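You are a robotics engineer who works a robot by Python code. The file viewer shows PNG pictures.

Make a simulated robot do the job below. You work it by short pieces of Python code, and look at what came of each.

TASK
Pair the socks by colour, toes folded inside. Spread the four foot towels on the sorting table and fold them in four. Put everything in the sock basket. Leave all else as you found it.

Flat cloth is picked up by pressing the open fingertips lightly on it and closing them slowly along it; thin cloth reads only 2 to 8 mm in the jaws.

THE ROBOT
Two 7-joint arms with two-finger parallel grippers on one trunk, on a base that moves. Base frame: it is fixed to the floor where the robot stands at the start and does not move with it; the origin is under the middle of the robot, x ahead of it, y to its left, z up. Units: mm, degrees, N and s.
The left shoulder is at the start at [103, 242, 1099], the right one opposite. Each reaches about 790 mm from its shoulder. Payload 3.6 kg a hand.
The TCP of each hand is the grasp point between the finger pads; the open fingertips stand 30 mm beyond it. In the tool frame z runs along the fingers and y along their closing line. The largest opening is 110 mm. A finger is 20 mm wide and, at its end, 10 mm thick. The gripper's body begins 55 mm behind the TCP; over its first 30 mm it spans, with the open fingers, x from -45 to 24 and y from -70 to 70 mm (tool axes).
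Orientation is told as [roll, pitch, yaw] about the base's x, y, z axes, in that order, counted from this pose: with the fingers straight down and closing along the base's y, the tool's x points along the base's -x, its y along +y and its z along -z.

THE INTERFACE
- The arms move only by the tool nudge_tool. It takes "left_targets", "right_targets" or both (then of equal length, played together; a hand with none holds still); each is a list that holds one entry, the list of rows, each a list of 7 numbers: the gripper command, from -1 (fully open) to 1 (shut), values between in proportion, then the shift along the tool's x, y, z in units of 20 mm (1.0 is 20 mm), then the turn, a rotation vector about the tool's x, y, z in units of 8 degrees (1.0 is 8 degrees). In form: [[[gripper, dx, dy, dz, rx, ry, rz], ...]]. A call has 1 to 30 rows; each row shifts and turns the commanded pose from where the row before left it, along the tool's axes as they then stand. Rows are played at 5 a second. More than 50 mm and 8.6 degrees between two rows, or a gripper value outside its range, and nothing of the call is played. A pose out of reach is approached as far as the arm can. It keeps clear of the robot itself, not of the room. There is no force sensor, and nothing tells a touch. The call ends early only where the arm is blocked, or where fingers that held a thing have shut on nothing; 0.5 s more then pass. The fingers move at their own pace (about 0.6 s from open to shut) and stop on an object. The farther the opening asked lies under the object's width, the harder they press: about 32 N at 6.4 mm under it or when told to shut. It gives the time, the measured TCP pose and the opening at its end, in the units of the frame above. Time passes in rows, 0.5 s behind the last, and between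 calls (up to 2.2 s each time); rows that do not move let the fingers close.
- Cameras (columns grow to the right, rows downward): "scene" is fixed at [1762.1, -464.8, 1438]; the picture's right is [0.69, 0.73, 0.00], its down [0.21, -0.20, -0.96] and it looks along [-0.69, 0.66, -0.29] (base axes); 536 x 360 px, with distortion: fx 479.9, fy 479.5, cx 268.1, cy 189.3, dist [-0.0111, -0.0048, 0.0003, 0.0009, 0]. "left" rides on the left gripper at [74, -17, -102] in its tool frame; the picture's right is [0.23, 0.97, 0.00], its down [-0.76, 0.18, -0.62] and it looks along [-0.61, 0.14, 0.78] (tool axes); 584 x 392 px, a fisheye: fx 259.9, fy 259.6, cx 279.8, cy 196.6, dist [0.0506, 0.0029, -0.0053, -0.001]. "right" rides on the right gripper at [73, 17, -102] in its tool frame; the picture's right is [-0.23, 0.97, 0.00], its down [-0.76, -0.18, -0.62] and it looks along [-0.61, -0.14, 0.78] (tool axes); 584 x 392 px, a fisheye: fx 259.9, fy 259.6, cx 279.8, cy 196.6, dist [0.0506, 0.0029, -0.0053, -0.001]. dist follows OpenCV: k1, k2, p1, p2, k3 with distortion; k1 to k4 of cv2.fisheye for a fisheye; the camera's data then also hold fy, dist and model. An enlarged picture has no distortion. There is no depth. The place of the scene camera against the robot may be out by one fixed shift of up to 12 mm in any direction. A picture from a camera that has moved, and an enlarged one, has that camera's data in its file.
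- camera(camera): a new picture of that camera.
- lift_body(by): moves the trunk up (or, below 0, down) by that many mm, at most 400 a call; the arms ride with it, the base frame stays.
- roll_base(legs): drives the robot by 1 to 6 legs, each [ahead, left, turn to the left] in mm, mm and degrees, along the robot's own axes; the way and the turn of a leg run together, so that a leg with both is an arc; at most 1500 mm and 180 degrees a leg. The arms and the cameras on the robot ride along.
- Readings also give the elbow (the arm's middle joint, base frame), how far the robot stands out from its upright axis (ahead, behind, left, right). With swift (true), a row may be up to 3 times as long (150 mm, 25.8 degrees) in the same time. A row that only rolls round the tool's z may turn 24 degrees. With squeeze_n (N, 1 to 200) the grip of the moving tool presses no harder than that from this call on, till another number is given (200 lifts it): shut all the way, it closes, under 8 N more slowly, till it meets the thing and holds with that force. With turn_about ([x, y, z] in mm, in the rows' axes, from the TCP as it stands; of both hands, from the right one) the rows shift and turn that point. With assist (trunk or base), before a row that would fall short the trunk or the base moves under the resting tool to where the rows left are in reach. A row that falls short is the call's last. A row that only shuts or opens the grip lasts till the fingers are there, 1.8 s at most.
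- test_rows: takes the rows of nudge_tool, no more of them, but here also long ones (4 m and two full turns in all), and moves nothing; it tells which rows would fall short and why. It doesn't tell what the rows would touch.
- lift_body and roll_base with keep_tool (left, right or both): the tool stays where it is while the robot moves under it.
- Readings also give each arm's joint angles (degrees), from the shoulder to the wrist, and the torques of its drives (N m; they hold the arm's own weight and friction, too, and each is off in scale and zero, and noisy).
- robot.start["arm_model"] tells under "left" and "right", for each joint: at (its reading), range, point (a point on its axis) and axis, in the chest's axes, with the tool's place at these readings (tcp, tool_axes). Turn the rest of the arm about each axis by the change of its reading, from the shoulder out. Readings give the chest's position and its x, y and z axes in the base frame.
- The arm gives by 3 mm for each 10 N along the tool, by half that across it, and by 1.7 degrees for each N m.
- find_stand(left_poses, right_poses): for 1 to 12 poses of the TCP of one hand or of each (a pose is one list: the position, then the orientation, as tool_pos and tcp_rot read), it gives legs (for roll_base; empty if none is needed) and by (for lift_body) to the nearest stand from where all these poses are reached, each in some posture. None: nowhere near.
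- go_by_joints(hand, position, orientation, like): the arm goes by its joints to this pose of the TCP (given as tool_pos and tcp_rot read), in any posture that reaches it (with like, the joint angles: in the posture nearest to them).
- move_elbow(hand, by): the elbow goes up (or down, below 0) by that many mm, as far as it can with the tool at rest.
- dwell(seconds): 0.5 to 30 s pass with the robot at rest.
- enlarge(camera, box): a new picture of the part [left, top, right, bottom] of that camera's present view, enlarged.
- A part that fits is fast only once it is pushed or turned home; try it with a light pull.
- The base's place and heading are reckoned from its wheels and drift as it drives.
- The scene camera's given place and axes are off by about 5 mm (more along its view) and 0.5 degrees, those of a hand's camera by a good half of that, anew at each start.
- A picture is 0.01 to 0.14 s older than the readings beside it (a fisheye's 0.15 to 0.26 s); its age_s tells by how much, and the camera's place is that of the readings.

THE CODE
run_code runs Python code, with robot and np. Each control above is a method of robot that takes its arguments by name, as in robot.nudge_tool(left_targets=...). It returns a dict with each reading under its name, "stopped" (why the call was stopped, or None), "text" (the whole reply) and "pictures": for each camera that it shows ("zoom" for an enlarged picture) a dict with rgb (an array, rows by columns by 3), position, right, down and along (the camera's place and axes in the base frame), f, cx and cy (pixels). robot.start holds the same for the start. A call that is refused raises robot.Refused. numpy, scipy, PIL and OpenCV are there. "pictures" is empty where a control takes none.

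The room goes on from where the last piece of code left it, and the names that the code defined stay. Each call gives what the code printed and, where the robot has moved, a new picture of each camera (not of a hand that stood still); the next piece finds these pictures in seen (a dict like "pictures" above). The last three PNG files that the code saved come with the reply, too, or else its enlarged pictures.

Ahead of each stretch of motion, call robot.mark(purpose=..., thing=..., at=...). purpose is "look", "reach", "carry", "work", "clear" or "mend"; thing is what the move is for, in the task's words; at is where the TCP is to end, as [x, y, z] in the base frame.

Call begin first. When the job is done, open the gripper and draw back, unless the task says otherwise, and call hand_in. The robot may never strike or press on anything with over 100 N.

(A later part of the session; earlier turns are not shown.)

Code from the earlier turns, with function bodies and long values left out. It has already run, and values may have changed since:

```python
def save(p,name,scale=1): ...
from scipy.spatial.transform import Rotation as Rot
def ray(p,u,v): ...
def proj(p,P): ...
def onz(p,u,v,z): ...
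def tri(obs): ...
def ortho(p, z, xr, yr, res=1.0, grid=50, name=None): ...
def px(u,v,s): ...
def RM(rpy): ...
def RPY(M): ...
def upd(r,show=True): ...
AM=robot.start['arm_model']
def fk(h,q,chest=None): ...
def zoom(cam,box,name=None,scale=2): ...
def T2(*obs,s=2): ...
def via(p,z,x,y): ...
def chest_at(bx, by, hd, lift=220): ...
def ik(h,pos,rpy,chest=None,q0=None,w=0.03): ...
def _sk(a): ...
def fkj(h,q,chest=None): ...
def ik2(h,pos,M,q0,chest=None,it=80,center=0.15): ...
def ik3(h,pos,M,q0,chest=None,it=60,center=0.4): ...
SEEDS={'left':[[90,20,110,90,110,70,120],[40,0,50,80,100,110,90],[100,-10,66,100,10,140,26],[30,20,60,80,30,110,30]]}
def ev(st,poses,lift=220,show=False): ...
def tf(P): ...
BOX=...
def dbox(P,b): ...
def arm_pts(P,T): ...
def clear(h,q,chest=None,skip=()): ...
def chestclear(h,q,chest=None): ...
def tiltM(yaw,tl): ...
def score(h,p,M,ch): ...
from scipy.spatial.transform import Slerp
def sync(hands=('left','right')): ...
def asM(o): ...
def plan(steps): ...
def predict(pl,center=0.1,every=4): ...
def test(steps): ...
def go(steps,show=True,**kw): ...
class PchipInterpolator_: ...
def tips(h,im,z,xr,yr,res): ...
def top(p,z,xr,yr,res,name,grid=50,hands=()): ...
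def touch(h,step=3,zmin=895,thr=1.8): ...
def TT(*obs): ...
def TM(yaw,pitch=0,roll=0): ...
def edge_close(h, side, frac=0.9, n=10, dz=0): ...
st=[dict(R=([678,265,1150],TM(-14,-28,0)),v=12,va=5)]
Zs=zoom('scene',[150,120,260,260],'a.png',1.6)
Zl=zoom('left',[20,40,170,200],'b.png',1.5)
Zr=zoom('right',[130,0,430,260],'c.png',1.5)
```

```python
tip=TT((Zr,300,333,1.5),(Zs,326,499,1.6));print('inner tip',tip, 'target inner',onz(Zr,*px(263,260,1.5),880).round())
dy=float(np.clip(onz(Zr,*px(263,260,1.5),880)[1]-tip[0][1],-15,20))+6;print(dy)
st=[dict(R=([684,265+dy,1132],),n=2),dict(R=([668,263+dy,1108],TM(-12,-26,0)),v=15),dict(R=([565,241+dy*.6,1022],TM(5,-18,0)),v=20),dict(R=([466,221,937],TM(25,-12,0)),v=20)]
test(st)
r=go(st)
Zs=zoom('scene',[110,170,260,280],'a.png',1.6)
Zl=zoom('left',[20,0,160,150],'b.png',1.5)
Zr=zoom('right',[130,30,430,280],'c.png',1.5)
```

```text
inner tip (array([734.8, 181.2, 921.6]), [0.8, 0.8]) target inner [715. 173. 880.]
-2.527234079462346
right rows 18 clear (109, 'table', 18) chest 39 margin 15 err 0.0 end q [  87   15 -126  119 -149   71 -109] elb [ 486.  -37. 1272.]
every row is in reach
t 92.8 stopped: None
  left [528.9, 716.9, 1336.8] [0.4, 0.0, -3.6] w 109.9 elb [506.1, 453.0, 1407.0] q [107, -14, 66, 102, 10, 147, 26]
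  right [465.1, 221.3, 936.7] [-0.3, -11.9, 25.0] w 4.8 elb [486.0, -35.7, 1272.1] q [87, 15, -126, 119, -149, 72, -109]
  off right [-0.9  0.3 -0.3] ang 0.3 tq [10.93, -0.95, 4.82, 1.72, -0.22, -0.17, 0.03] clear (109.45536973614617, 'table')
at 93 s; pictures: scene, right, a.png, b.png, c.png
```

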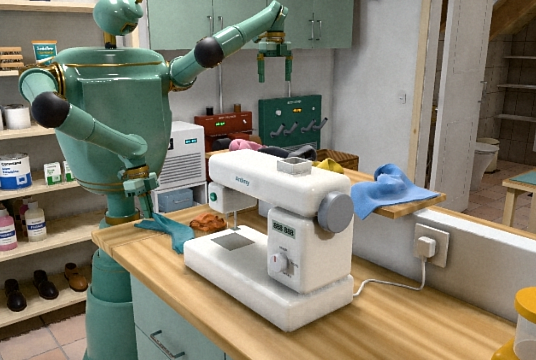

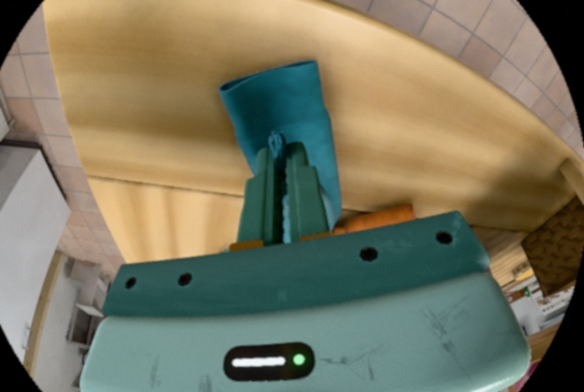

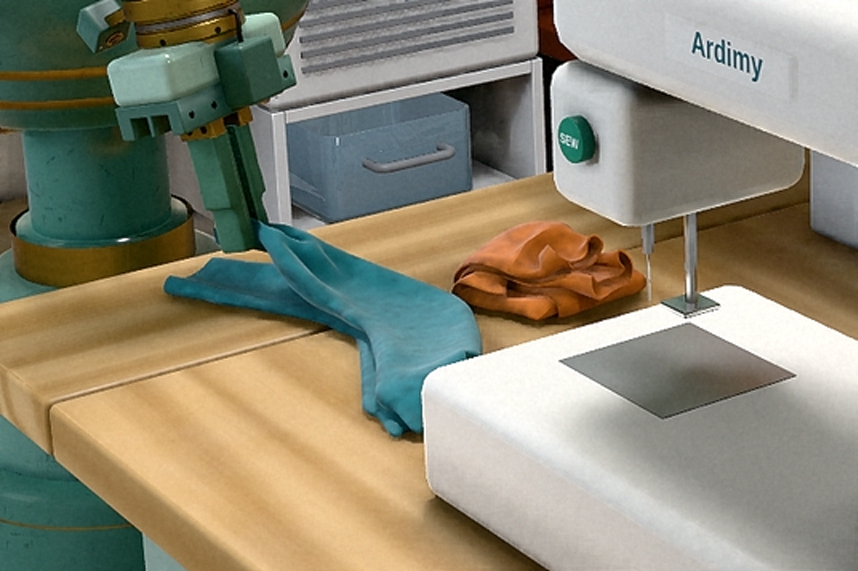

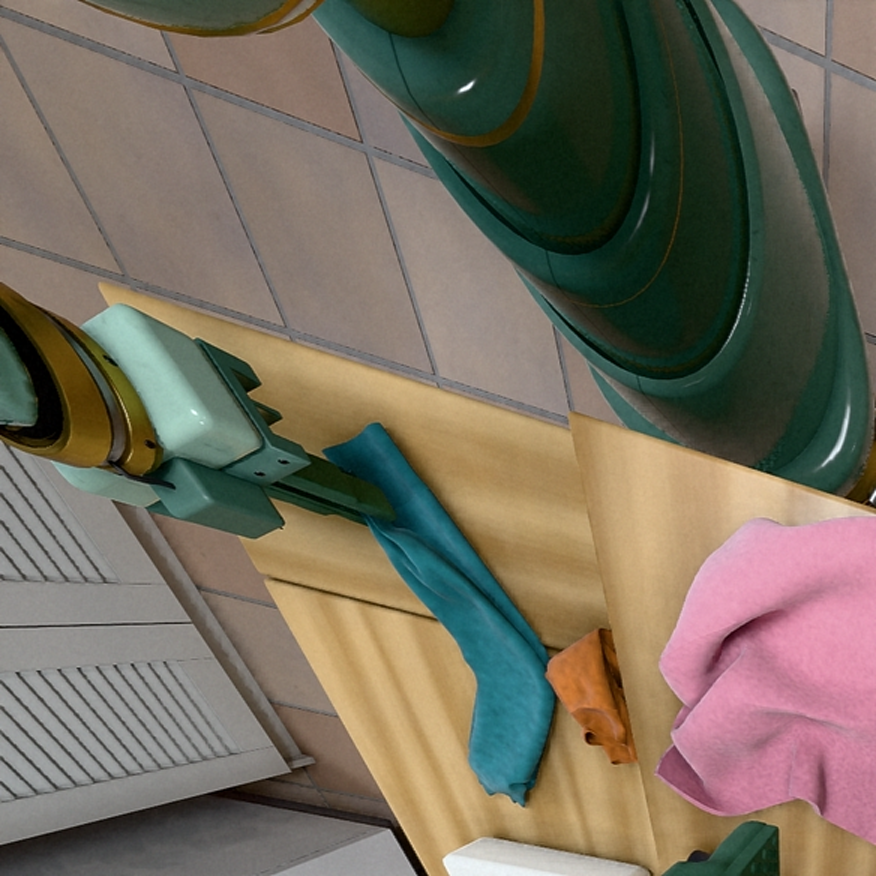

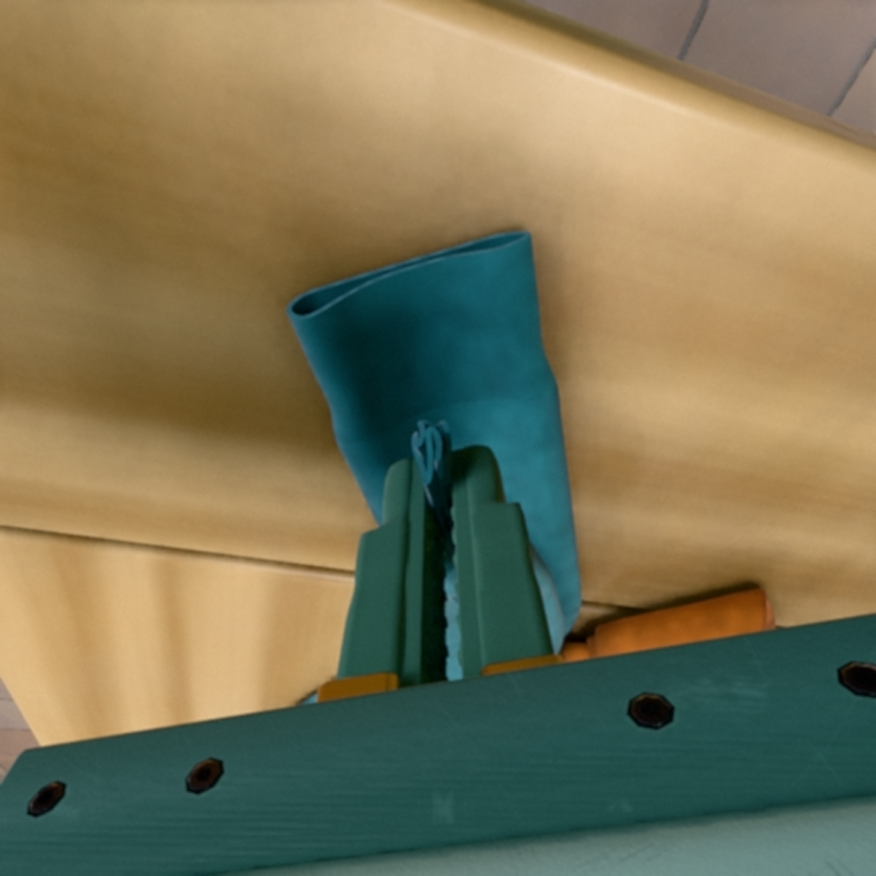

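```python
a=onz(Zr,*px(291,308,1.5),882);b=onz(Zr,*px(528,234,1.5),882);print(a.round(),b.round())
c=(a+b)/2+14*np.array([np.cos(.43),np.sin(.43),0]);print(c)
r=go([dict(R=([c[0],c[1]+1,915],),n=3),dict(R=(None,None,62),n=4)],show=False)
robot.mark(purpose='reach',thing='toes of the teal socks',at=[700,211,909])
st=[dict(R=([c[0]+10,c[1],965],),v=20),dict(R=([600,205,1010],TM(-65,0,0),62),va=8),dict(R=([701,211,940],TM(-117,6,-3),62),v=22,va=8)]
test(st)
r=go(st)
top(robot.camera(camera='right')['pictures']['right'],884,(590,790),(110,310),0.25,'a.png',20,('right',));
```

```text
[445. 184. 882.] [419. 234. 882.]
[444.93538746 214.99082304 882.        ]
right rows 22 clear (32, 'head', 22) chest 23 margin 9 err 0.0 end q [  73    5  -91   49 -122   83  -46] elb [ 478.   23. 1212.]
every row is in reach
t 104.1 stopped: None
  left [529.1, 716.9, 1336.7] [0.4, 0.0, -3.6] w 109.9 elb [506.1, 453.0, 1407.0] q [107, -14, 66, 102, 10, 147, 26]
  right [699.8, 210.8, 939.0] [-3.0, 5.8, -117.2] w 61.9 elb [477.1, 22.0, 1208.8] q [72, 5, -90, 49, -124, 84, -46]
  off right [-1.2 -0.2 -1. ] ang 0.3 tq [15.32, -1.13, 3.99, 1.27, 0.0, -0.16, 0.13] clear (33.22577078095958, 'head')
at 104 s; pictures: scene, right, a.png
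```

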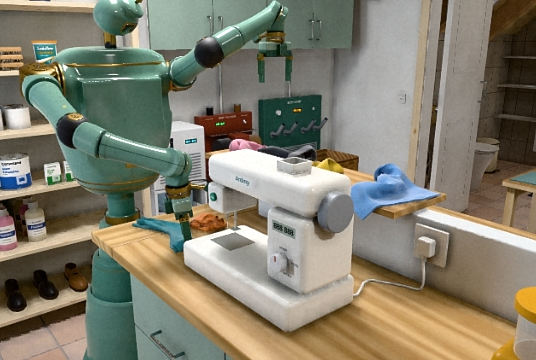

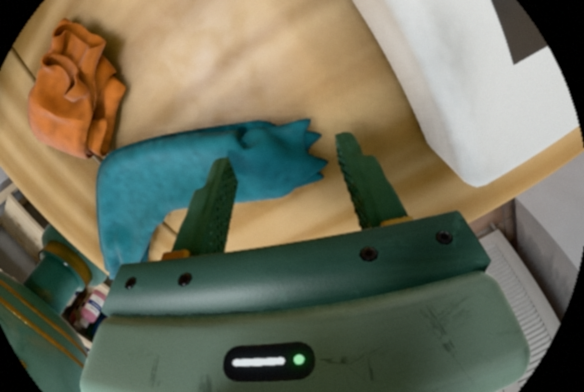

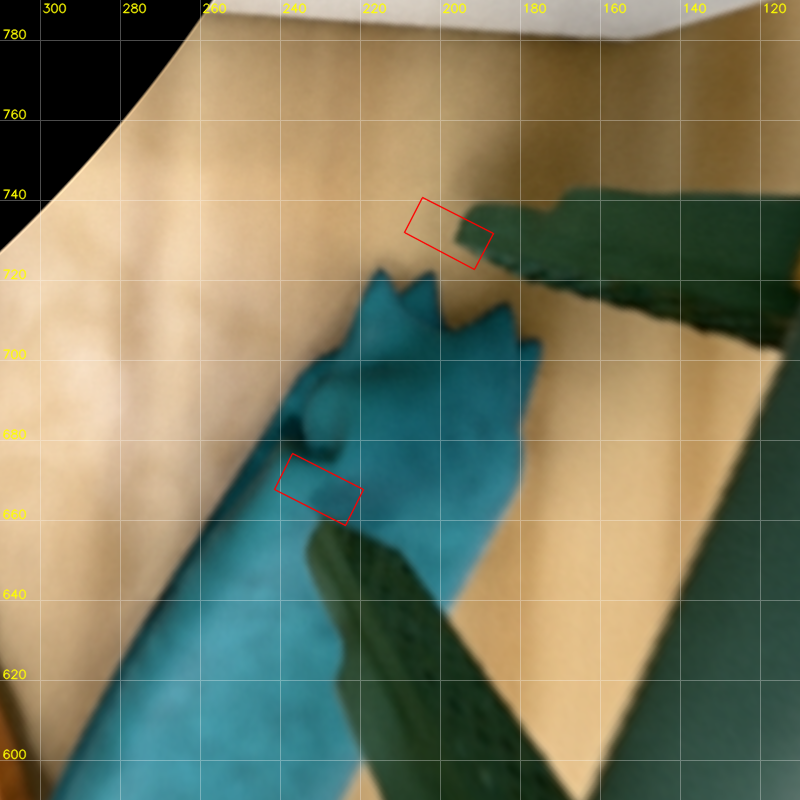

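```python
r=go([dict(R=([701,204,910],None,56),n=3)])
touch('right',2,903,thr=1.2)
r=go([dict(R=edge_close('right',1,0.85,dz=-0.5),n=9)])
z=zoom('right',[170,70,390,240],'a.png',1.5)
```

```text
t 105.3 stopped: None
  left [528.7, 716.9, 1336.8] [0.4, -0.1, -3.6] w 109.9 elb [506.1, 453.0, 1407.0] q [107, -14, 66, 102, 11, 147, 26]
  right [699.6, 204.6, 910.1] [-3.1, 5.9, -117.1] w 55.0 elb [471.9, 32.1, 1194.8] q [69, 3, -90, 43, -123, 80, -49]
  off right [-1.4  0.6  0.1] ang 0.2 tq [13.41, -1.0, 2.9, 1.24, -0.13, -0.1, 0.11] clear (33.71350093210211, 'mach')
908.0 [699.6, 204.7, 910.0] 2.0 [12.75, -2.66, 2.77, 0.85] None
t 107.9 stopped: None
  left [527.9, 717.0, 1337.1] [0.4, -0.1, -3.6] w 109.9 elb [506.1, 453.0, 1407.0] q [107, -14, 66, 102, 10, 147, 26]
  right [680.6, 215.4, 910.6] [-3.1, 6.0, -116.8] w 6.4 elb [470.1, 17.9, 1192.9] q [69, 6, -91, 52, -125, 81, -43]
  off right [0.9 0.7 3.1] ang 0.2 tq [10.0, -1.44, 2.18, 1.56, 0.19, 0.28, 0.14] clear (48.79863582435941, 'mach')
at 108 s; pictures: scene, right, a.png
```

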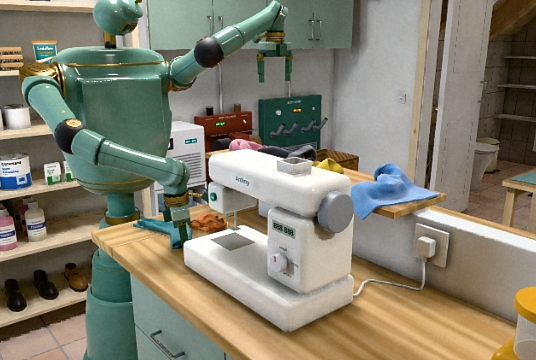

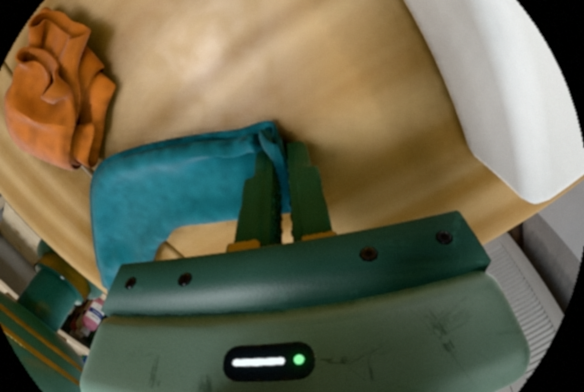

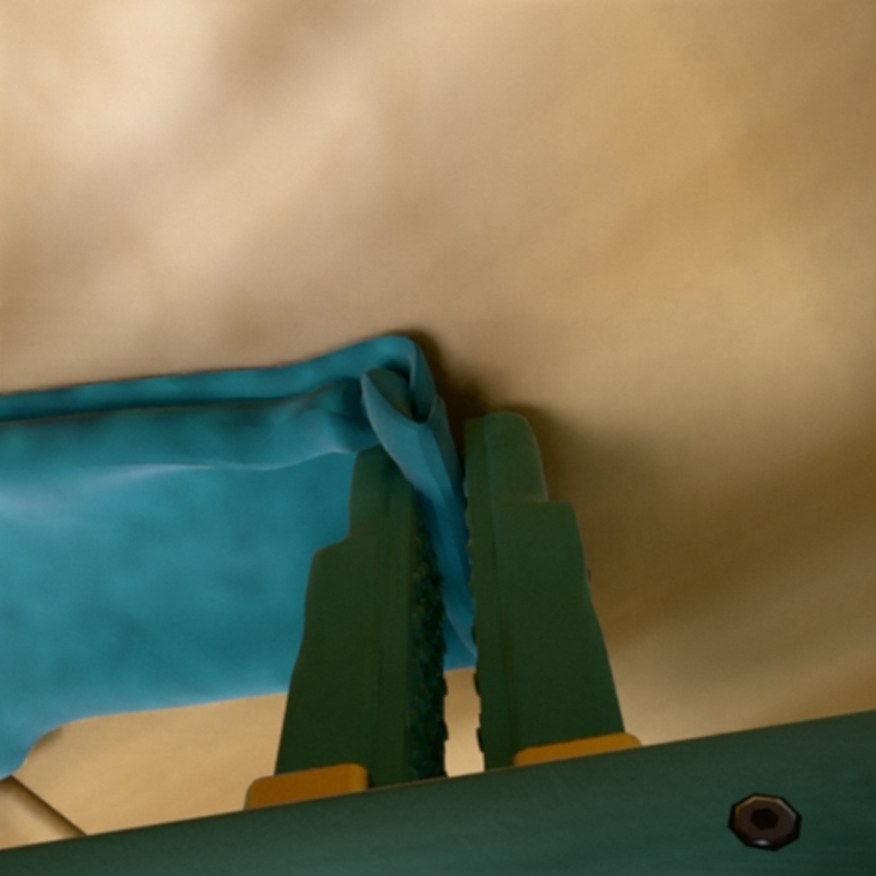

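```python
robot.mark(purpose='work',thing='toes of the teal socks',at=[570,259,922])
r=go([dict(R=([668,221,944],TM(-114,6,0)),v=15),dict(R=([628,239,964],TM(-103,4,0)),v=15),dict(R=([588,255,942],TM(-92,2,0)),v=15),dict(R=([570,260,922],TM(-88,2,0)),v=12),dict(R=(None,None,30),n=3)],show=False)
robot.mark(purpose='reach',thing='cuffs of the teal socks',at=[442,213,908])
r=go([dict(R=([563,255,972],None,44),v=20),dict(R=([455,215,965],TM(-63,0,4),44),v=25)])
Zs=zoom('scene',[120,190,220,260],'a.png',1.6)
P=robot.camera(camera='right')['pictures']['right']
top(P,884,(390,690),(140,400),0.3,'b.png',20,('right',));
```

```text
t 113.5 stopped: None
  left [528.6, 716.6, 1336.9] [0.4, 0.0, -3.6] w 109.9 elb [506.1, 453.0, 1407.0] q [107, -14, 66, 102, 10, 147, 26]
  right [454.8, 215.4, 964.8] [3.9, -0.2, -63.0] w 44.4 elb [469.0, -66.0, 1238.1] q [79, 21, -110, 120, -145, 89, -41]
  off right [-0.2  0.4 -0.2] ang 0.2 tq [10.5, -0.99, 5.45, 1.89, 0.0, 0.07, 0.08] clear (134.2867148878679, 'table')
at 113 s; pictures: scene, right, a.png, b.png
```

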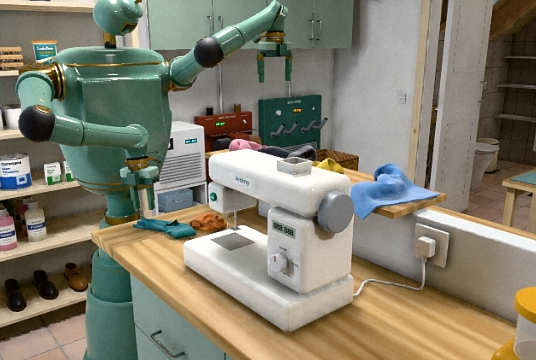

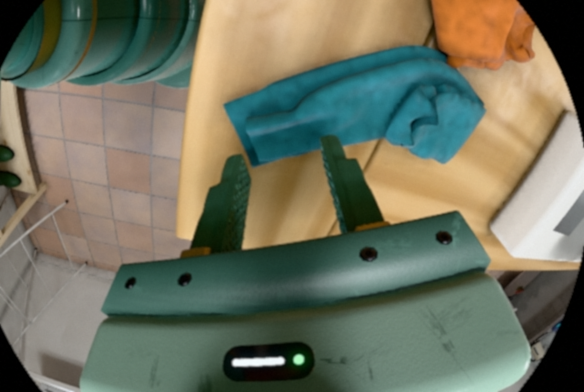

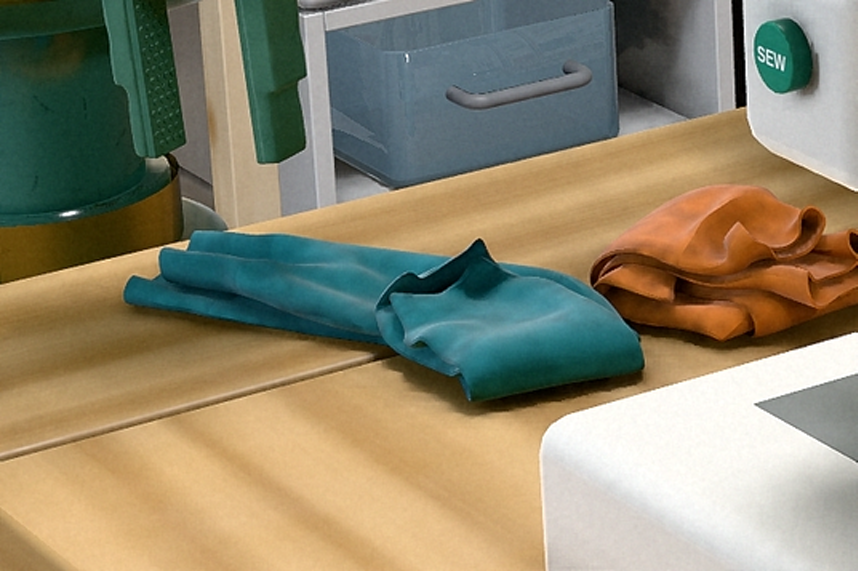

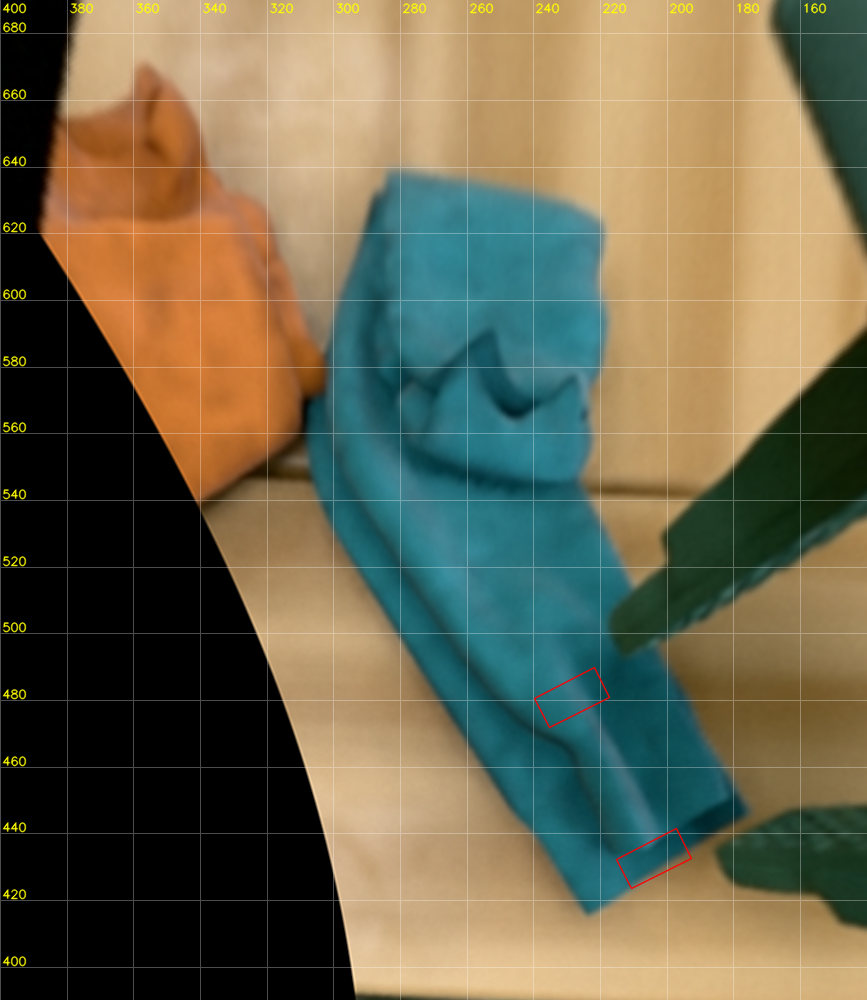

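```python
r=go([dict(R=([441,207,928],TM(-61,0,5),42),v=20),dict(R=([441,207,906.5],),n=3)])
r=go([dict(R=edge_close('right',-1,0.85,dz=-0.3),n=8)])
robot.mark(purpose='work',thing='cuffs of the teal socks',at=[625,259,929])
r=go([dict(R=([465,220,942],),v=14),dict(R=([494,234,974],TM(-67,0,0)),v=14)])
z=zoom('right',[190,60,430,260],'b.png',1.5)
Zs=zoom('scene',[120,180,220,260],'c.png',1.6)
```

```text
t 114.9 stopped: None
  left [528.0, 716.7, 1337.1] [0.4, -0.1, -3.6] w 109.9 elb [506.1, 453.0, 1407.0] q [107, -14, 66, 102, 11, 147, 26]
  right [440.3, 206.6, 910.3] [4.7, -0.2, -60.8] w 41.2 elb [455.9, -68.0, 1204.9] q [73, 22, -115, 117, -152, 84, -40]
  off right [-0.7 -0.4  3.8] ang 0.4 tq [7.23, -1.13, 2.46, 1.05, 0.02, -0.45, 0.1] clear (78.61362829281961, 'table')
t 117.0 stopped: None
  left [527.8, 716.7, 1337.1] [0.4, -0.1, -3.6] w 109.9 elb [506.1, 453.0, 1407.0] q [107, -14, 66, 102, 10, 147, 26]
  right [454.8, 216.1, 910.6] [5.2, -0.2, -61.0] w 6.2 elb [460.0, -60.0, 1206.2] q [73, 20, -114, 114, -150, 83, -42]
  off right [-1.8  0.4  4.4] ang 0.3 tq [8.35, -0.84, 2.7, 0.24, -0.24, -0.4, 0.04] clear (78.27257806437512, 'table')
t 118.7 stopped: None
  left [529.0, 717.0, 1336.9] [0.4, 0.0, -3.6] w 109.9 elb [506.1, 453.0, 1407.0] q [107, -14, 66, 102, 10, 147, 26]
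  right [493.8, 234.4, 973.9] [-0.4, 0.1, -66.8] w 5.5 elb [478.0, -42.9, 1246.1] q [80, 17, -106, 108, -134, 90, -48]
  off right [-0.2  0.4 -0.1] ang 0.5 tq [11.46, -1.5, 5.8, 1.57, -0.01, -0.13, 0.08] clear (144.07938685590665, 'shelf')
at 119 s; pictures: scene, right, b.png, c.png
```

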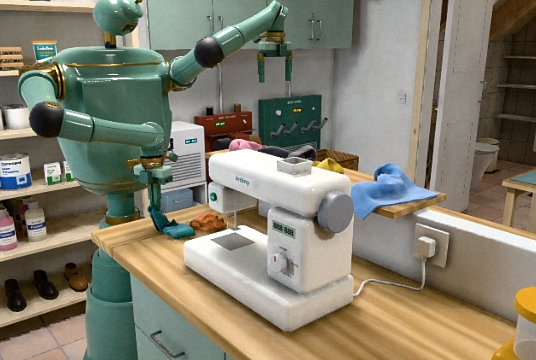

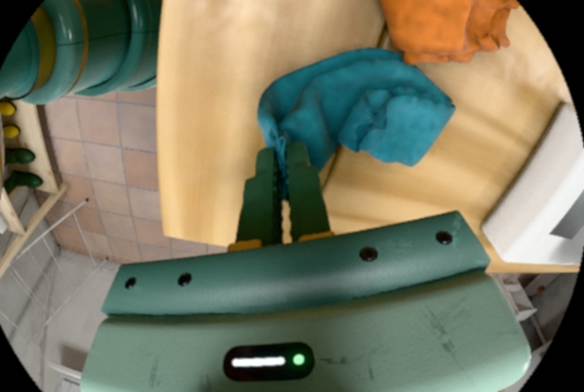

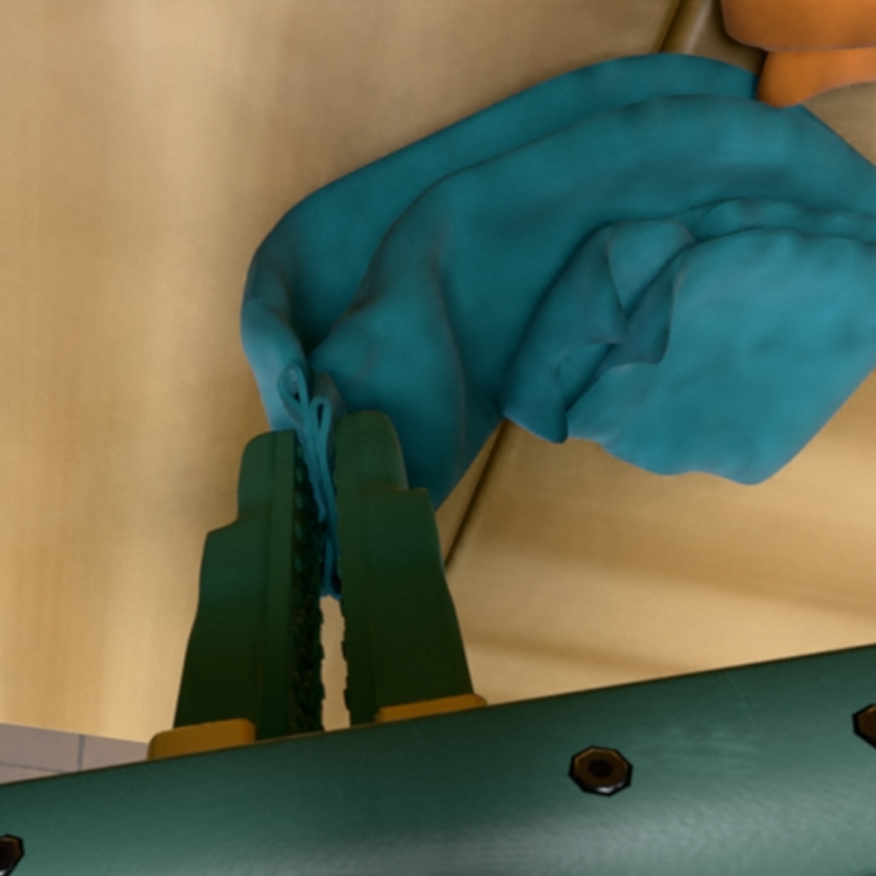

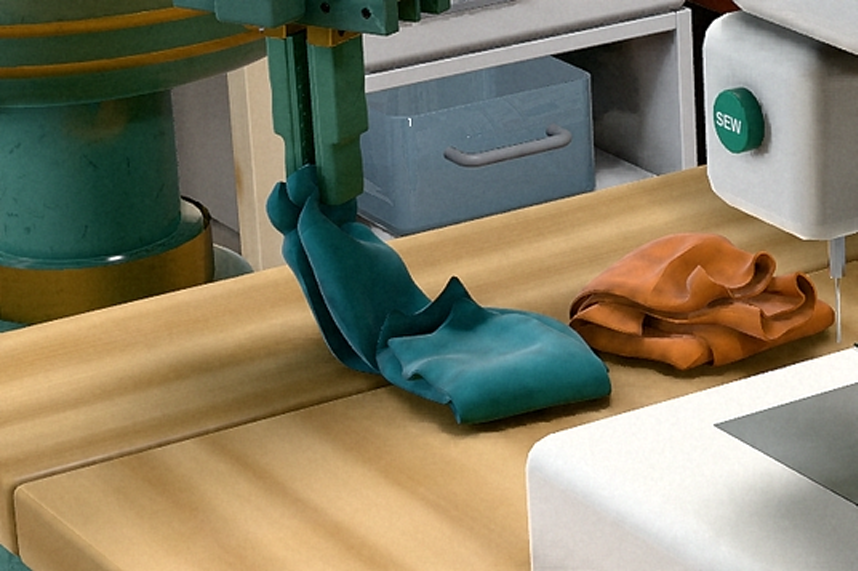

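```python
r=go([dict(R=([541,246,990],TM(-78,2,0)),v=16),dict(R=([592,255,965],TM(-88,3,0)),v=16),dict(R=([618,259,938],TM(-92,3,0)),v=13),dict(R=([626,260,928],),n=2),dict(R=(None,None,26),n=3)],show=False)
robot.mark(purpose='clear',thing='teal socks',at=[500,20,1130])
r=go([dict(R=([622,254,975],None,40),v=20),dict(R=([500,20,1130],TM(-10,0,0),70))])
Wr=zoom('right',[300,10,560,280])
top(Wr,895,(450,720),(170,450),0.3,'a.png',20)
Zs=zoom('scene',[140,190,240,260],'c.png',1.6)
Zl=zoom('left',[40,20,140,120],'b.png',1.5)
```

```text
t 125.9 stopped: None
  left [528.6, 716.7, 1337.1] [0.4, 0.0, -3.6] w 109.9 elb [506.1, 453.0, 1407.0] q [107, -14, 66, 102, 10, 147, 26]
  right [500.0, 20.5, 1130.5] [-0.1, 0.2, -10.0] w 70.2 elb [351.8, -224.1, 1364.9] q [110, 58, -109, 128, -116, 97, -135]
  off right [0.  0.5 0.5] ang 0.2 tq [9.83, -2.62, 5.25, -0.9, 0.05, 0.09, 0.15] clear (278.22057455272045, 'head')
at 126 s; pictures: scene, right, a.png, c.png, b.png
```

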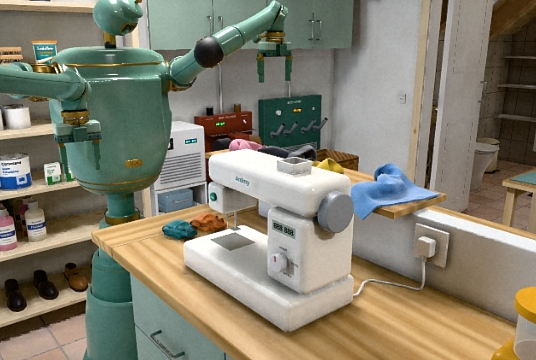

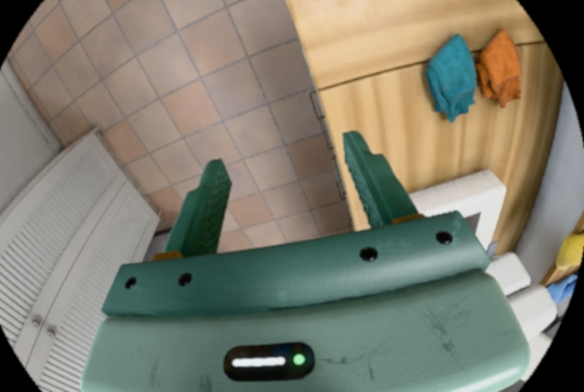

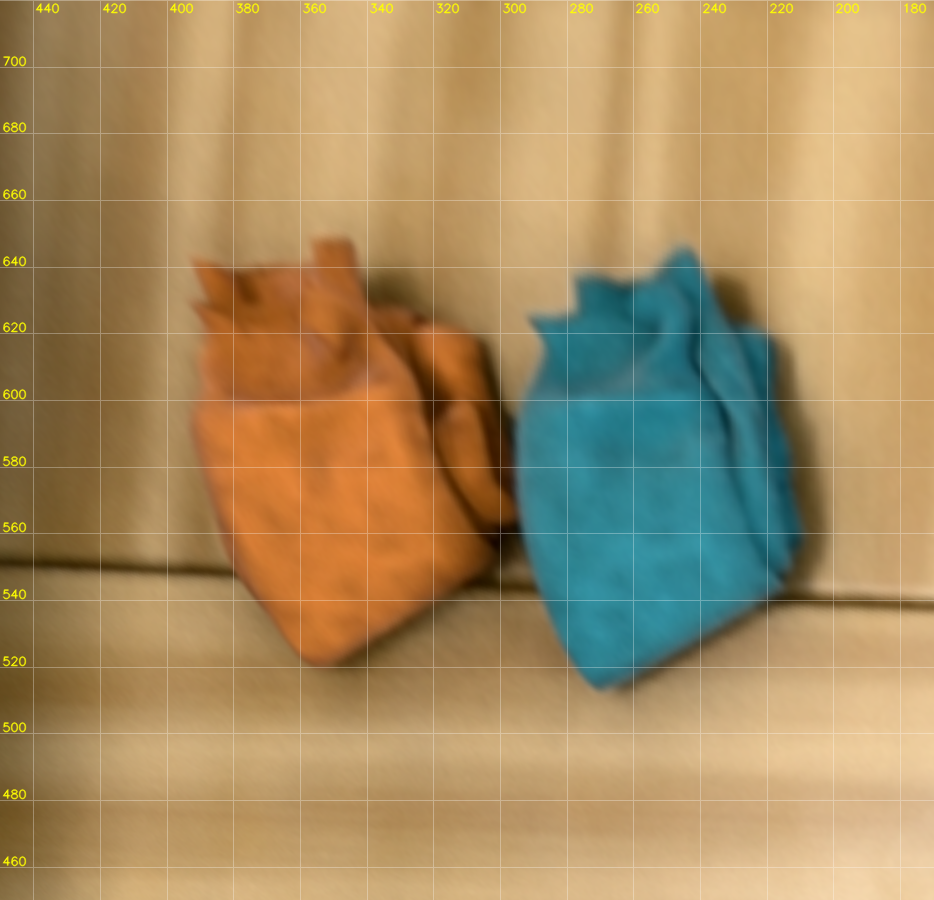

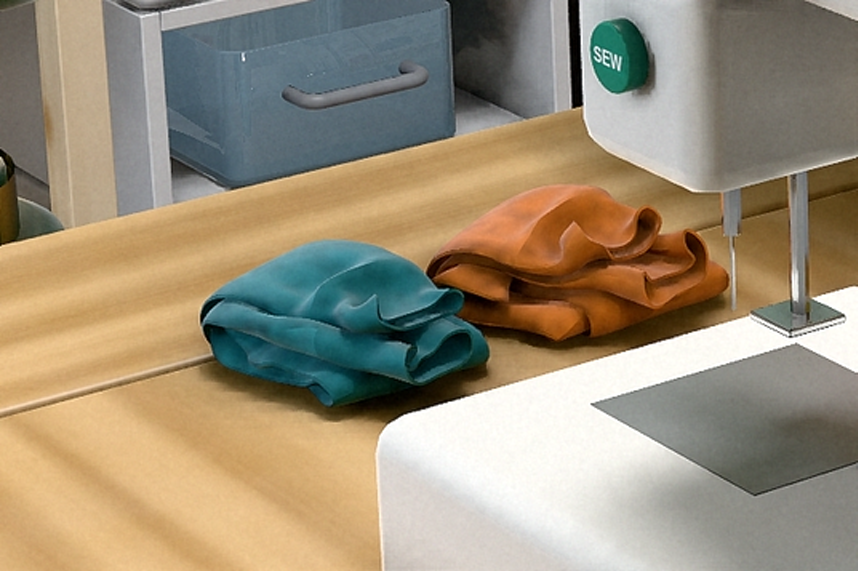

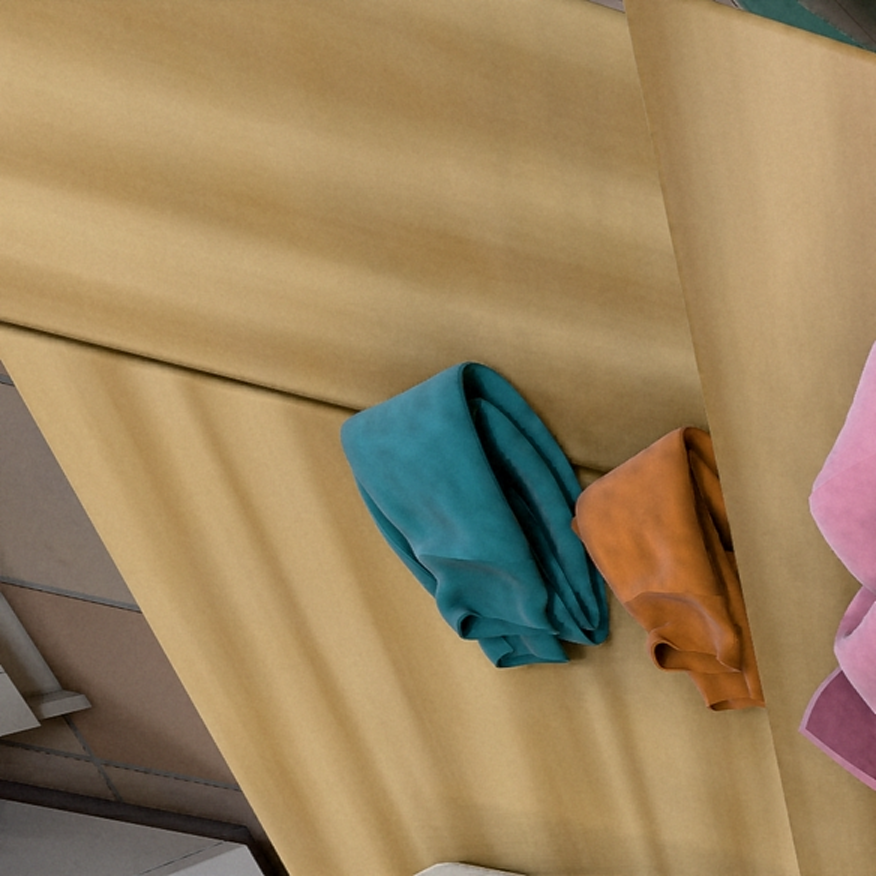

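```python
BOX['towels']=([0,420,1077],[830,645,1135])
BOX['basket']=([5,660,878],[215,1040,880])
def rim(h,q,chest=None):
    P,T,_=fkj(h,q,chest);pts,rad=arm_pts(P,T)
    return min(float((dbox(pts,b)-rad).min()) for b in [([5,660,878],[12,1040,1005]),([205,660,878],[212,1040,1005]),([5,660,878],[212,668,1005]),([5,1032,878],[212,1040,1005])])
st=[dict(L=([570,420,1260],TM(-5),104)),dict(L=([610,352,1050],TM(0))),dict(L=([600,352,908],))]
test(st)
def scan(h,p,M,chest=None,n=60):
    rg=np.array(AM[h]['range']);rs=np.random.RandomState(0);out=[]
    for i in range(n):
        q,e,mg,P=ik3(h,np.array(p,float),M,rs.uniform(rg[:,0],rg[:,1]),chest,it=70,center=0.05)
        if e<1 and mg>2: out.append((round(P[3][2]),round(mg),round(clear(h,q,chest)[0]),clear(h,q,chest)[1],q.round().astype(int).tolist(),P[3].round().astype(int).tolist()))
    for o in sorted(out)[::-1][::max(1,len(out)//10)]: print('   ',o)
for p,M in [([600,352,908],TM(0)),([590,258,908],TM(0)),([540,980,930],TM(0,0,20))]:
    print(p);scan('left',p,M)
```

```text
left rows 23 clear (-13, 'towels', 17) chest 42 margin 0 err 124.5 end q [ 81 -23 147  37  21  77 160] elb [ 488.  399. 1236.]
left hand would fall short: row 3, 4, 5, 6, 7, 8, 9, 10, 11, 12, 13, 14, 15, 16, 17, 19, 22 (row 3: joint 2, 6 at its end (1 is at the shoulder); short by 12.0 mm and 0.0 degrees; another posture of the arm reaches the last pose; with assist the robot looks for a place from which the rows are in reach)
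[600, 352, 908]
    (1305, 10, 19, 'towels', [94, 11, -137, 86, -98, 51, -117], [524, 540, 1305])
    (1298, 13, 14, 'towels', [92, 12, -134, 86, -101, 53, -118], [523, 547, 1298])
    (1187, 24, -40, 'towels', [67, 23, -94, 86, -140, 89, -136], [483, 601, 1187])
    (1161, 15, -55, 'towels', [60, 23, -85, 86, -149, 96, -142], [469, 602, 1161])
    (1156, 13, -55, 'towels', [59, 23, -83, 86, -151, 98, -143], [466, 602, 1156])
    (1120, 44, -55, 'towels', [49, 21, -69, 86, 84, -109, 96], [441, 593, 1120])
    (1046, 6, 29, 'shelf', [20, -17, -8, 86, 36, -134, 62], [323, 419, 1046])
    (1043, 9, 19, 'shelf', [21, -14, -11, 86, 41, -136, 66], [327, 431, 1043])
    (1042, 15, -27, 'shelf', [24, -3, -24, 86, 135, 136, 157], [349, 484, 1042])
    (1042, 11, 12, 'shelf', [21, -12, -13, 86, 43, -136, 68], [330, 439, 1042])
    (1042, 10, 13, 'shelf', [21, -13, -13, 86, 121, 136, 146], [329, 438, 1042])
    (1041, 14, -1, 'shelf', [22, -9, -16, 86, 48, -137, 72], [335, 455, 1041])
    (1041, 14, -1, 'shelf', [22, -9, -16, 86, 48, -137, 72], [335, 454, 1041])
[590, 258, 908]
    (1291, 12, 68, 'towels', [91, -4, -135, 75, -93, 54, -116], [518, 461, 1291])
    (1287, 14, 63, 'towels', [90, -3, -133, 75, 115, -56, 94], [519, 466, 1287])
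    (1189, 27, -23, 'towels', [69, 8, -98, 75, -137, 88, -130], [496, 516, 1189])
    (1170, 19, -39, 'towels', [64, 8, -91, 75, -145, 93, -134], [487, 519, 1170])
    (1162, 16, -45, 'towels', [62, 8, -89, 75, -148, 96, -136], [482, 519, 1162])
    (1158, 14, -48, 'towels', [61, 8, -87, 75, -150, 97, -137], [480, 519, 1158])
    (1064, 16, -14, 'shelf', [32, -7, -39, 75, 59, -128, 90], [378, 452, 1064])
    (1062, 4, 50, 'shelf', [25, -19, -21, 75, 125, 129, 162], [340, 399, 1062])
    (1061, 12, 7, 'shelf', [30, -11, -33, 75, 53, -130, 86], [364, 436, 1061])
    (1061, 6, 40, 'shelf', [26, -17, -24, 75, 41, -130, 78], [345, 408, 1061])
    (1060, 10, 20, 'shelf', [28, -13, -30, 75, 48, -130, 83], [357, 425, 1060])
    (1060, 9, 21, 'shelf', [28, -14, -29, 75, 48, -130, 83], [356, 424, 1060])
    (1060, 7, 33, 'shelf', [27, -16, -26, 75, 44, -130, 80], [349, 414, 1060])
    (1060, 6, 37, 'shelf', [26, -17, -25, 75, 43, -130, 79], [347, 411, 1060])
[540, 980, 930]
    (1287, 6, 68, 'towels', [90, 35, 141, 57, 42, 34, 100], [467, 699, 1287])
    (1269, 14, 49, 'towels', [86, 31, 133, 57, 56, 41, 93], [474, 683, 1269])
    (1247, 55, 81, 'basket', [46, 75, -72, 57, 91, -66, 12], [309, 808, 1247])
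    (1196, 13, 81, 'basket', [19, 66, -21, 57, -151, 81, 144], [291, 796, 1196])
    (1168, 55, 81, 'basket', [15, 59, -5, 57, 66, -88, 7], [290, 782, 1168])
    (1135, 45, -55, 'towels', [50, 22, 78, 57, 108, 83, 86], [429, 649, 1135])
    (1114, 55, 32, 'towels', [21, 41, 27, 57, 39, -99, -7], [318, 730, 1114])
    (1112, 8, 27, 'towels', [22, 40, 29, 57, 156, 99, 111], [321, 725, 1112])
    (1108, 55, 18, 'towels', [23, 38, 33, 57, 33, -99, -10], [328, 718, 1108])
    (1106, 50, -42, 'towels', [36, 27, 56, 57, 4, -95, -29], [380, 674, 1106])
    (1105, 17, 6, 'towels', [25, 35, 38, 57, 147, 99, 105], [337, 708, 1105])
at 126 s; pictures: scene
```

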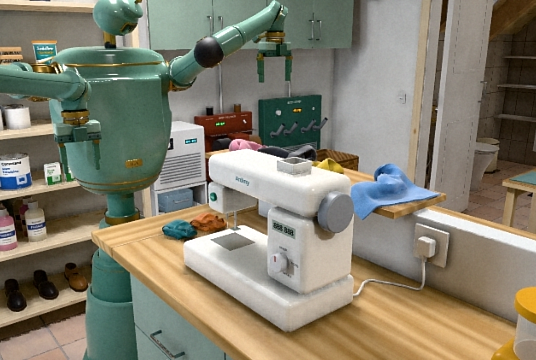

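```python
SEEDS['left']=[[90,20,-110,90,-110,70,-120],[50,40,-80,70,-110,80,-100]]
SEEDS['right']=[[90,20,-110,90,-110,70,-120],[50,40,-80,70,-110,80,-100]]
def sim(h,q,pts,chest=None,center=0.1,skip=()):
    for (p0,M0),(p1,M1) in zip(pts[:-1],pts[1:]):
        sl=Slerp([0,1],Rot.from_matrix([M0,M1]));wc=(999,'');wm=999;we=0;wr=999;wch=999
        for s in np.linspace(0,1,9)[1:]:
            q,e,mg,P=ik3(h,np.array(p0)*(1-s)+np.array(p1)*s,sl(s).as_matrix(),q,chest,it=12,center=center)
            c=clear(h,q,chest,skip);wc=min(wc,(round(c[0]),c[1]));wm=min(wm,mg);we=max(we,e);wr=min(wr,rim(h,q,chest));wch=min(wch,chestclear(h,q,chest))
        print(h,np.round(p1),'clear',wc,'rim',round(wr),'chest',round(wch),'mg',round(wm),'err',round(we,1),q.round().astype(int),P[3].round())
    return q
q,e,mg,P=ik3('left',np.array([590,370,1230.]),TM(0),[115,10,-115,95,-95,85,-120],center=0.1);print(q.round(),e,P[3])
QL=q
sim('left',q,[([590,370,1230],TM(0)),([640,352,960],TM(0)),([640,352,910],TM(0)),([590,352,910],TM(0)),([580,352,1230],TM(10)),([540,700,1240],TM(50)),([555,990,1120],TM(87,-18)),([565,1005,940],TM(87,-22,0))]);
```

```text
[ 123.   29. -109.  103.  -95.   97. -138.] 4.662078690642729e-09 [ 472.73884115  632.52185821 1453.6057655 ]
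left [640 352 960] clear (27, 'towels') rim 250 chest 155 mg 32 err 0.0 [  88   19 -115   82 -112   74 -133] [ 517.  579. 1281.]
left [640 352 910] clear (-12, 'towels') rim 221 chest 158 mg 32 err 0.0 [  80   17 -113   76 -116   72 -134] [ 511.  569. 1241.]
left [590 352 910] clear (-18, 'towels') rim 208 chest 159 mg 34 err 0.0 [  79   21 -113   89 -124   74 -123] [ 506.  591. 1239.]
left [ 580  352 1230] clear (11, 'towels') rim 226 chest 134 mg 35 err 0.0 [ 115   28  -98  104 -105  106 -127] [ 488.  627. 1423.]
left [ 540  700 1240] clear (148, 'towels') rim 285 chest 137 mg 26 err 0.0 [ 132   83 -111  111 -127  131 -146] [ 288.  822. 1355.]
left [ 555  990 1120] clear (115, 'towels') rim 168 chest 241 mg 24 err 0.0 [ 111   85 -114   66 -132   95 -135] [ 284.  825. 1326.]
left [ 565 1005  940] clear (95, 'basket') rim 3 chest 233 mg 32 err 0.0 [  72   68 -111   43 -103   56 -121] [ 354.  792. 1261.]
at 126 s; pictures: none, as the robot has not moved
```

```python
BOX['towels']=([0,425,1077],[830,645,1125])
qb,e,mg,P=ik3('left',np.array([590,352,910.]),TM(0),[94,11,-137,86,-98,51,-117],center=0);print(qb.round(),e,mg,P[3].round(),clear('left',qb))
qt=sim('left',qb,[([590,352,910],TM(0)),([640,352,910],TM(0)),([640,350,1000],TM(0)),([610,350,1200],TM(0))],center=0)
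sim('left',qt,[([610,350,1200],TM(0)),([640,350,1000],TM(0)),([640,352,910],TM(0)),([590,352,910],TM(0))],center=0.1);
```

```text
[  95.   11. -137.   89. -100.   50. -114.] 0.001172577790829089 9.72371677410544 [ 524.  541. 1309.] (31.62498512552564, 'towels')
left [640 352 910] clear (28, 'towels') rim 271 chest 146 mg 10 err 0.0 [  92    9 -135   76  -92   54 -129] [ 524.  533. 1294.]
left [ 640  350 1000] clear (36, 'towels') rim 277 chest 148 mg 13 err 0.0 [ 104   13 -132   86  -89   61 -130] [ 521.  551. 1361.]
left [ 610  350 1200] clear (46, 'towels') rim 300 chest 141 mg 15 err 0.0 [ 129   19 -125   98  -80   80 -138] [ 471.  586. 1485.]
left [ 640  350 1000] clear (41, 'shelf') rim 293 chest 145 mg 22 err 0.0 [  99   17 -123   86 -101   69 -131] [ 521.  571. 1334.]
left [640 352 910] clear (5, 'towels') rim 234 chest 157 mg 24 err 0.0 [  83   16 -118   76 -111   68 -132] [ 515.  562. 1255.]
left [590 352 910] clear (-2, 'towels') rim 217 chest 158 mg 29 err 0.0 [  82   20 -116   89 -121   71 -122] [ 509.  587. 1249.]
at 126 s; pictures: none, as the robot has not moved
```

```python
robot.mark(purpose='reach',thing='orange sock pair',at=[590,352,910])
qt2,e,mg,P=ik3('left',np.array([600,350,1260.]),TM(0),qt,center=0);print(qt2.round())
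try:
    r=upd(robot.go_by_joints(hand='left',position=[600,350,1260],orientation=[0,0,0],like=[float(x) for x in qt2]));print(r['text']);sync()
except robot.Refused as ex: print('refused',ex)
```

```text
[ 135.   20. -123.   97.  -77.   88. -143.]
t 133.8 stopped: None
  left [600.9, 350.1, 1259.4] [-0.2, 0.0, -0.1] w 109.9 elb [453.1, 594.0, 1507.0] q [134, 21, -121, 97, -79, 89, -143]
  right [500.4, 20.5, 1130.4] [-0.2, 0.2, -10.2] w 70.2 elb [353.0, -222.9, 1366.0] q [110, 58, -110, 128, -116, 97, -135]
time_s: 133.8
left_tool_pos: [600.9, 350.1, 1259.4]
left_tcp_rot: [-0.2, 0.0, -0.1]
left_width: 109.9
left_joint angles: [134.1, 20.8, -120.9, 96.9, -78.7, 89.1, -142.8]
left_joint torques: [10.27, -0.08, 4.76, -3.24, -0.01, -0.05, -0.01]
left_elbow: [453.1, 594.0, 1507.0]
right_tool_pos: [500.4, 20.5, 1130.4]
right_tcp_rot: [-0.2, 0.2, -10.2]
right_width: 70.2
right_joint angles: [110.0, 58.3, -109.7, 128.0, -115.5, 96.8, -134.6]
right_joint torques: [9.11, -2.85, 5.21, -0.64, -0.01, 0.03, 0.11]
right_elbow: [353.0, -222.9, 1366.0]
trunk travel left (down, up): [-435.0, 328.0]
robot x, y, heading: [156.2, 281.6, -3.3]
stands out: [490.0, 330.0, 400.0, 560.0]
chest position: [179.3, 279.5, 1322.1]
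chest axes: [[0.9969, -0.0566, -0.0541], [0.0567, 0.9984, 0.0001], [0.054, -0.0032, 0.9985]]
at 134 s; pictures: scene, left
```

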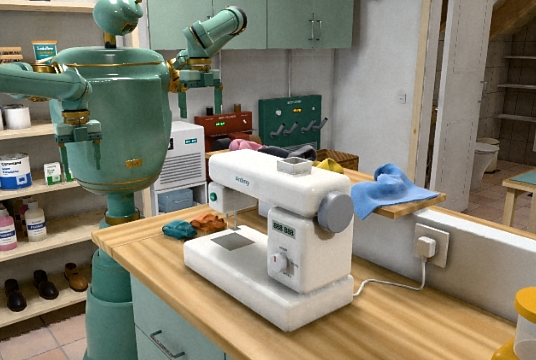

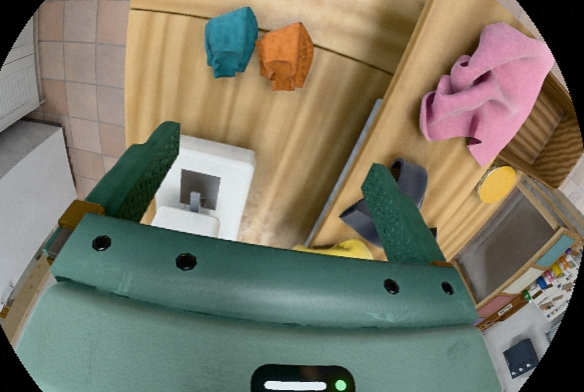

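```python
Z=zoom('left',[190,0,330,110])
top(Z,890,(470,700),(180,440),0.27,'a.png',20)
PK1=zoom('left',[405,10,550,180],'b.png',2)
PK1['rgb'].shape,PK1['f']
```

```text
at 134 s; pictures: a.png, b.png
```

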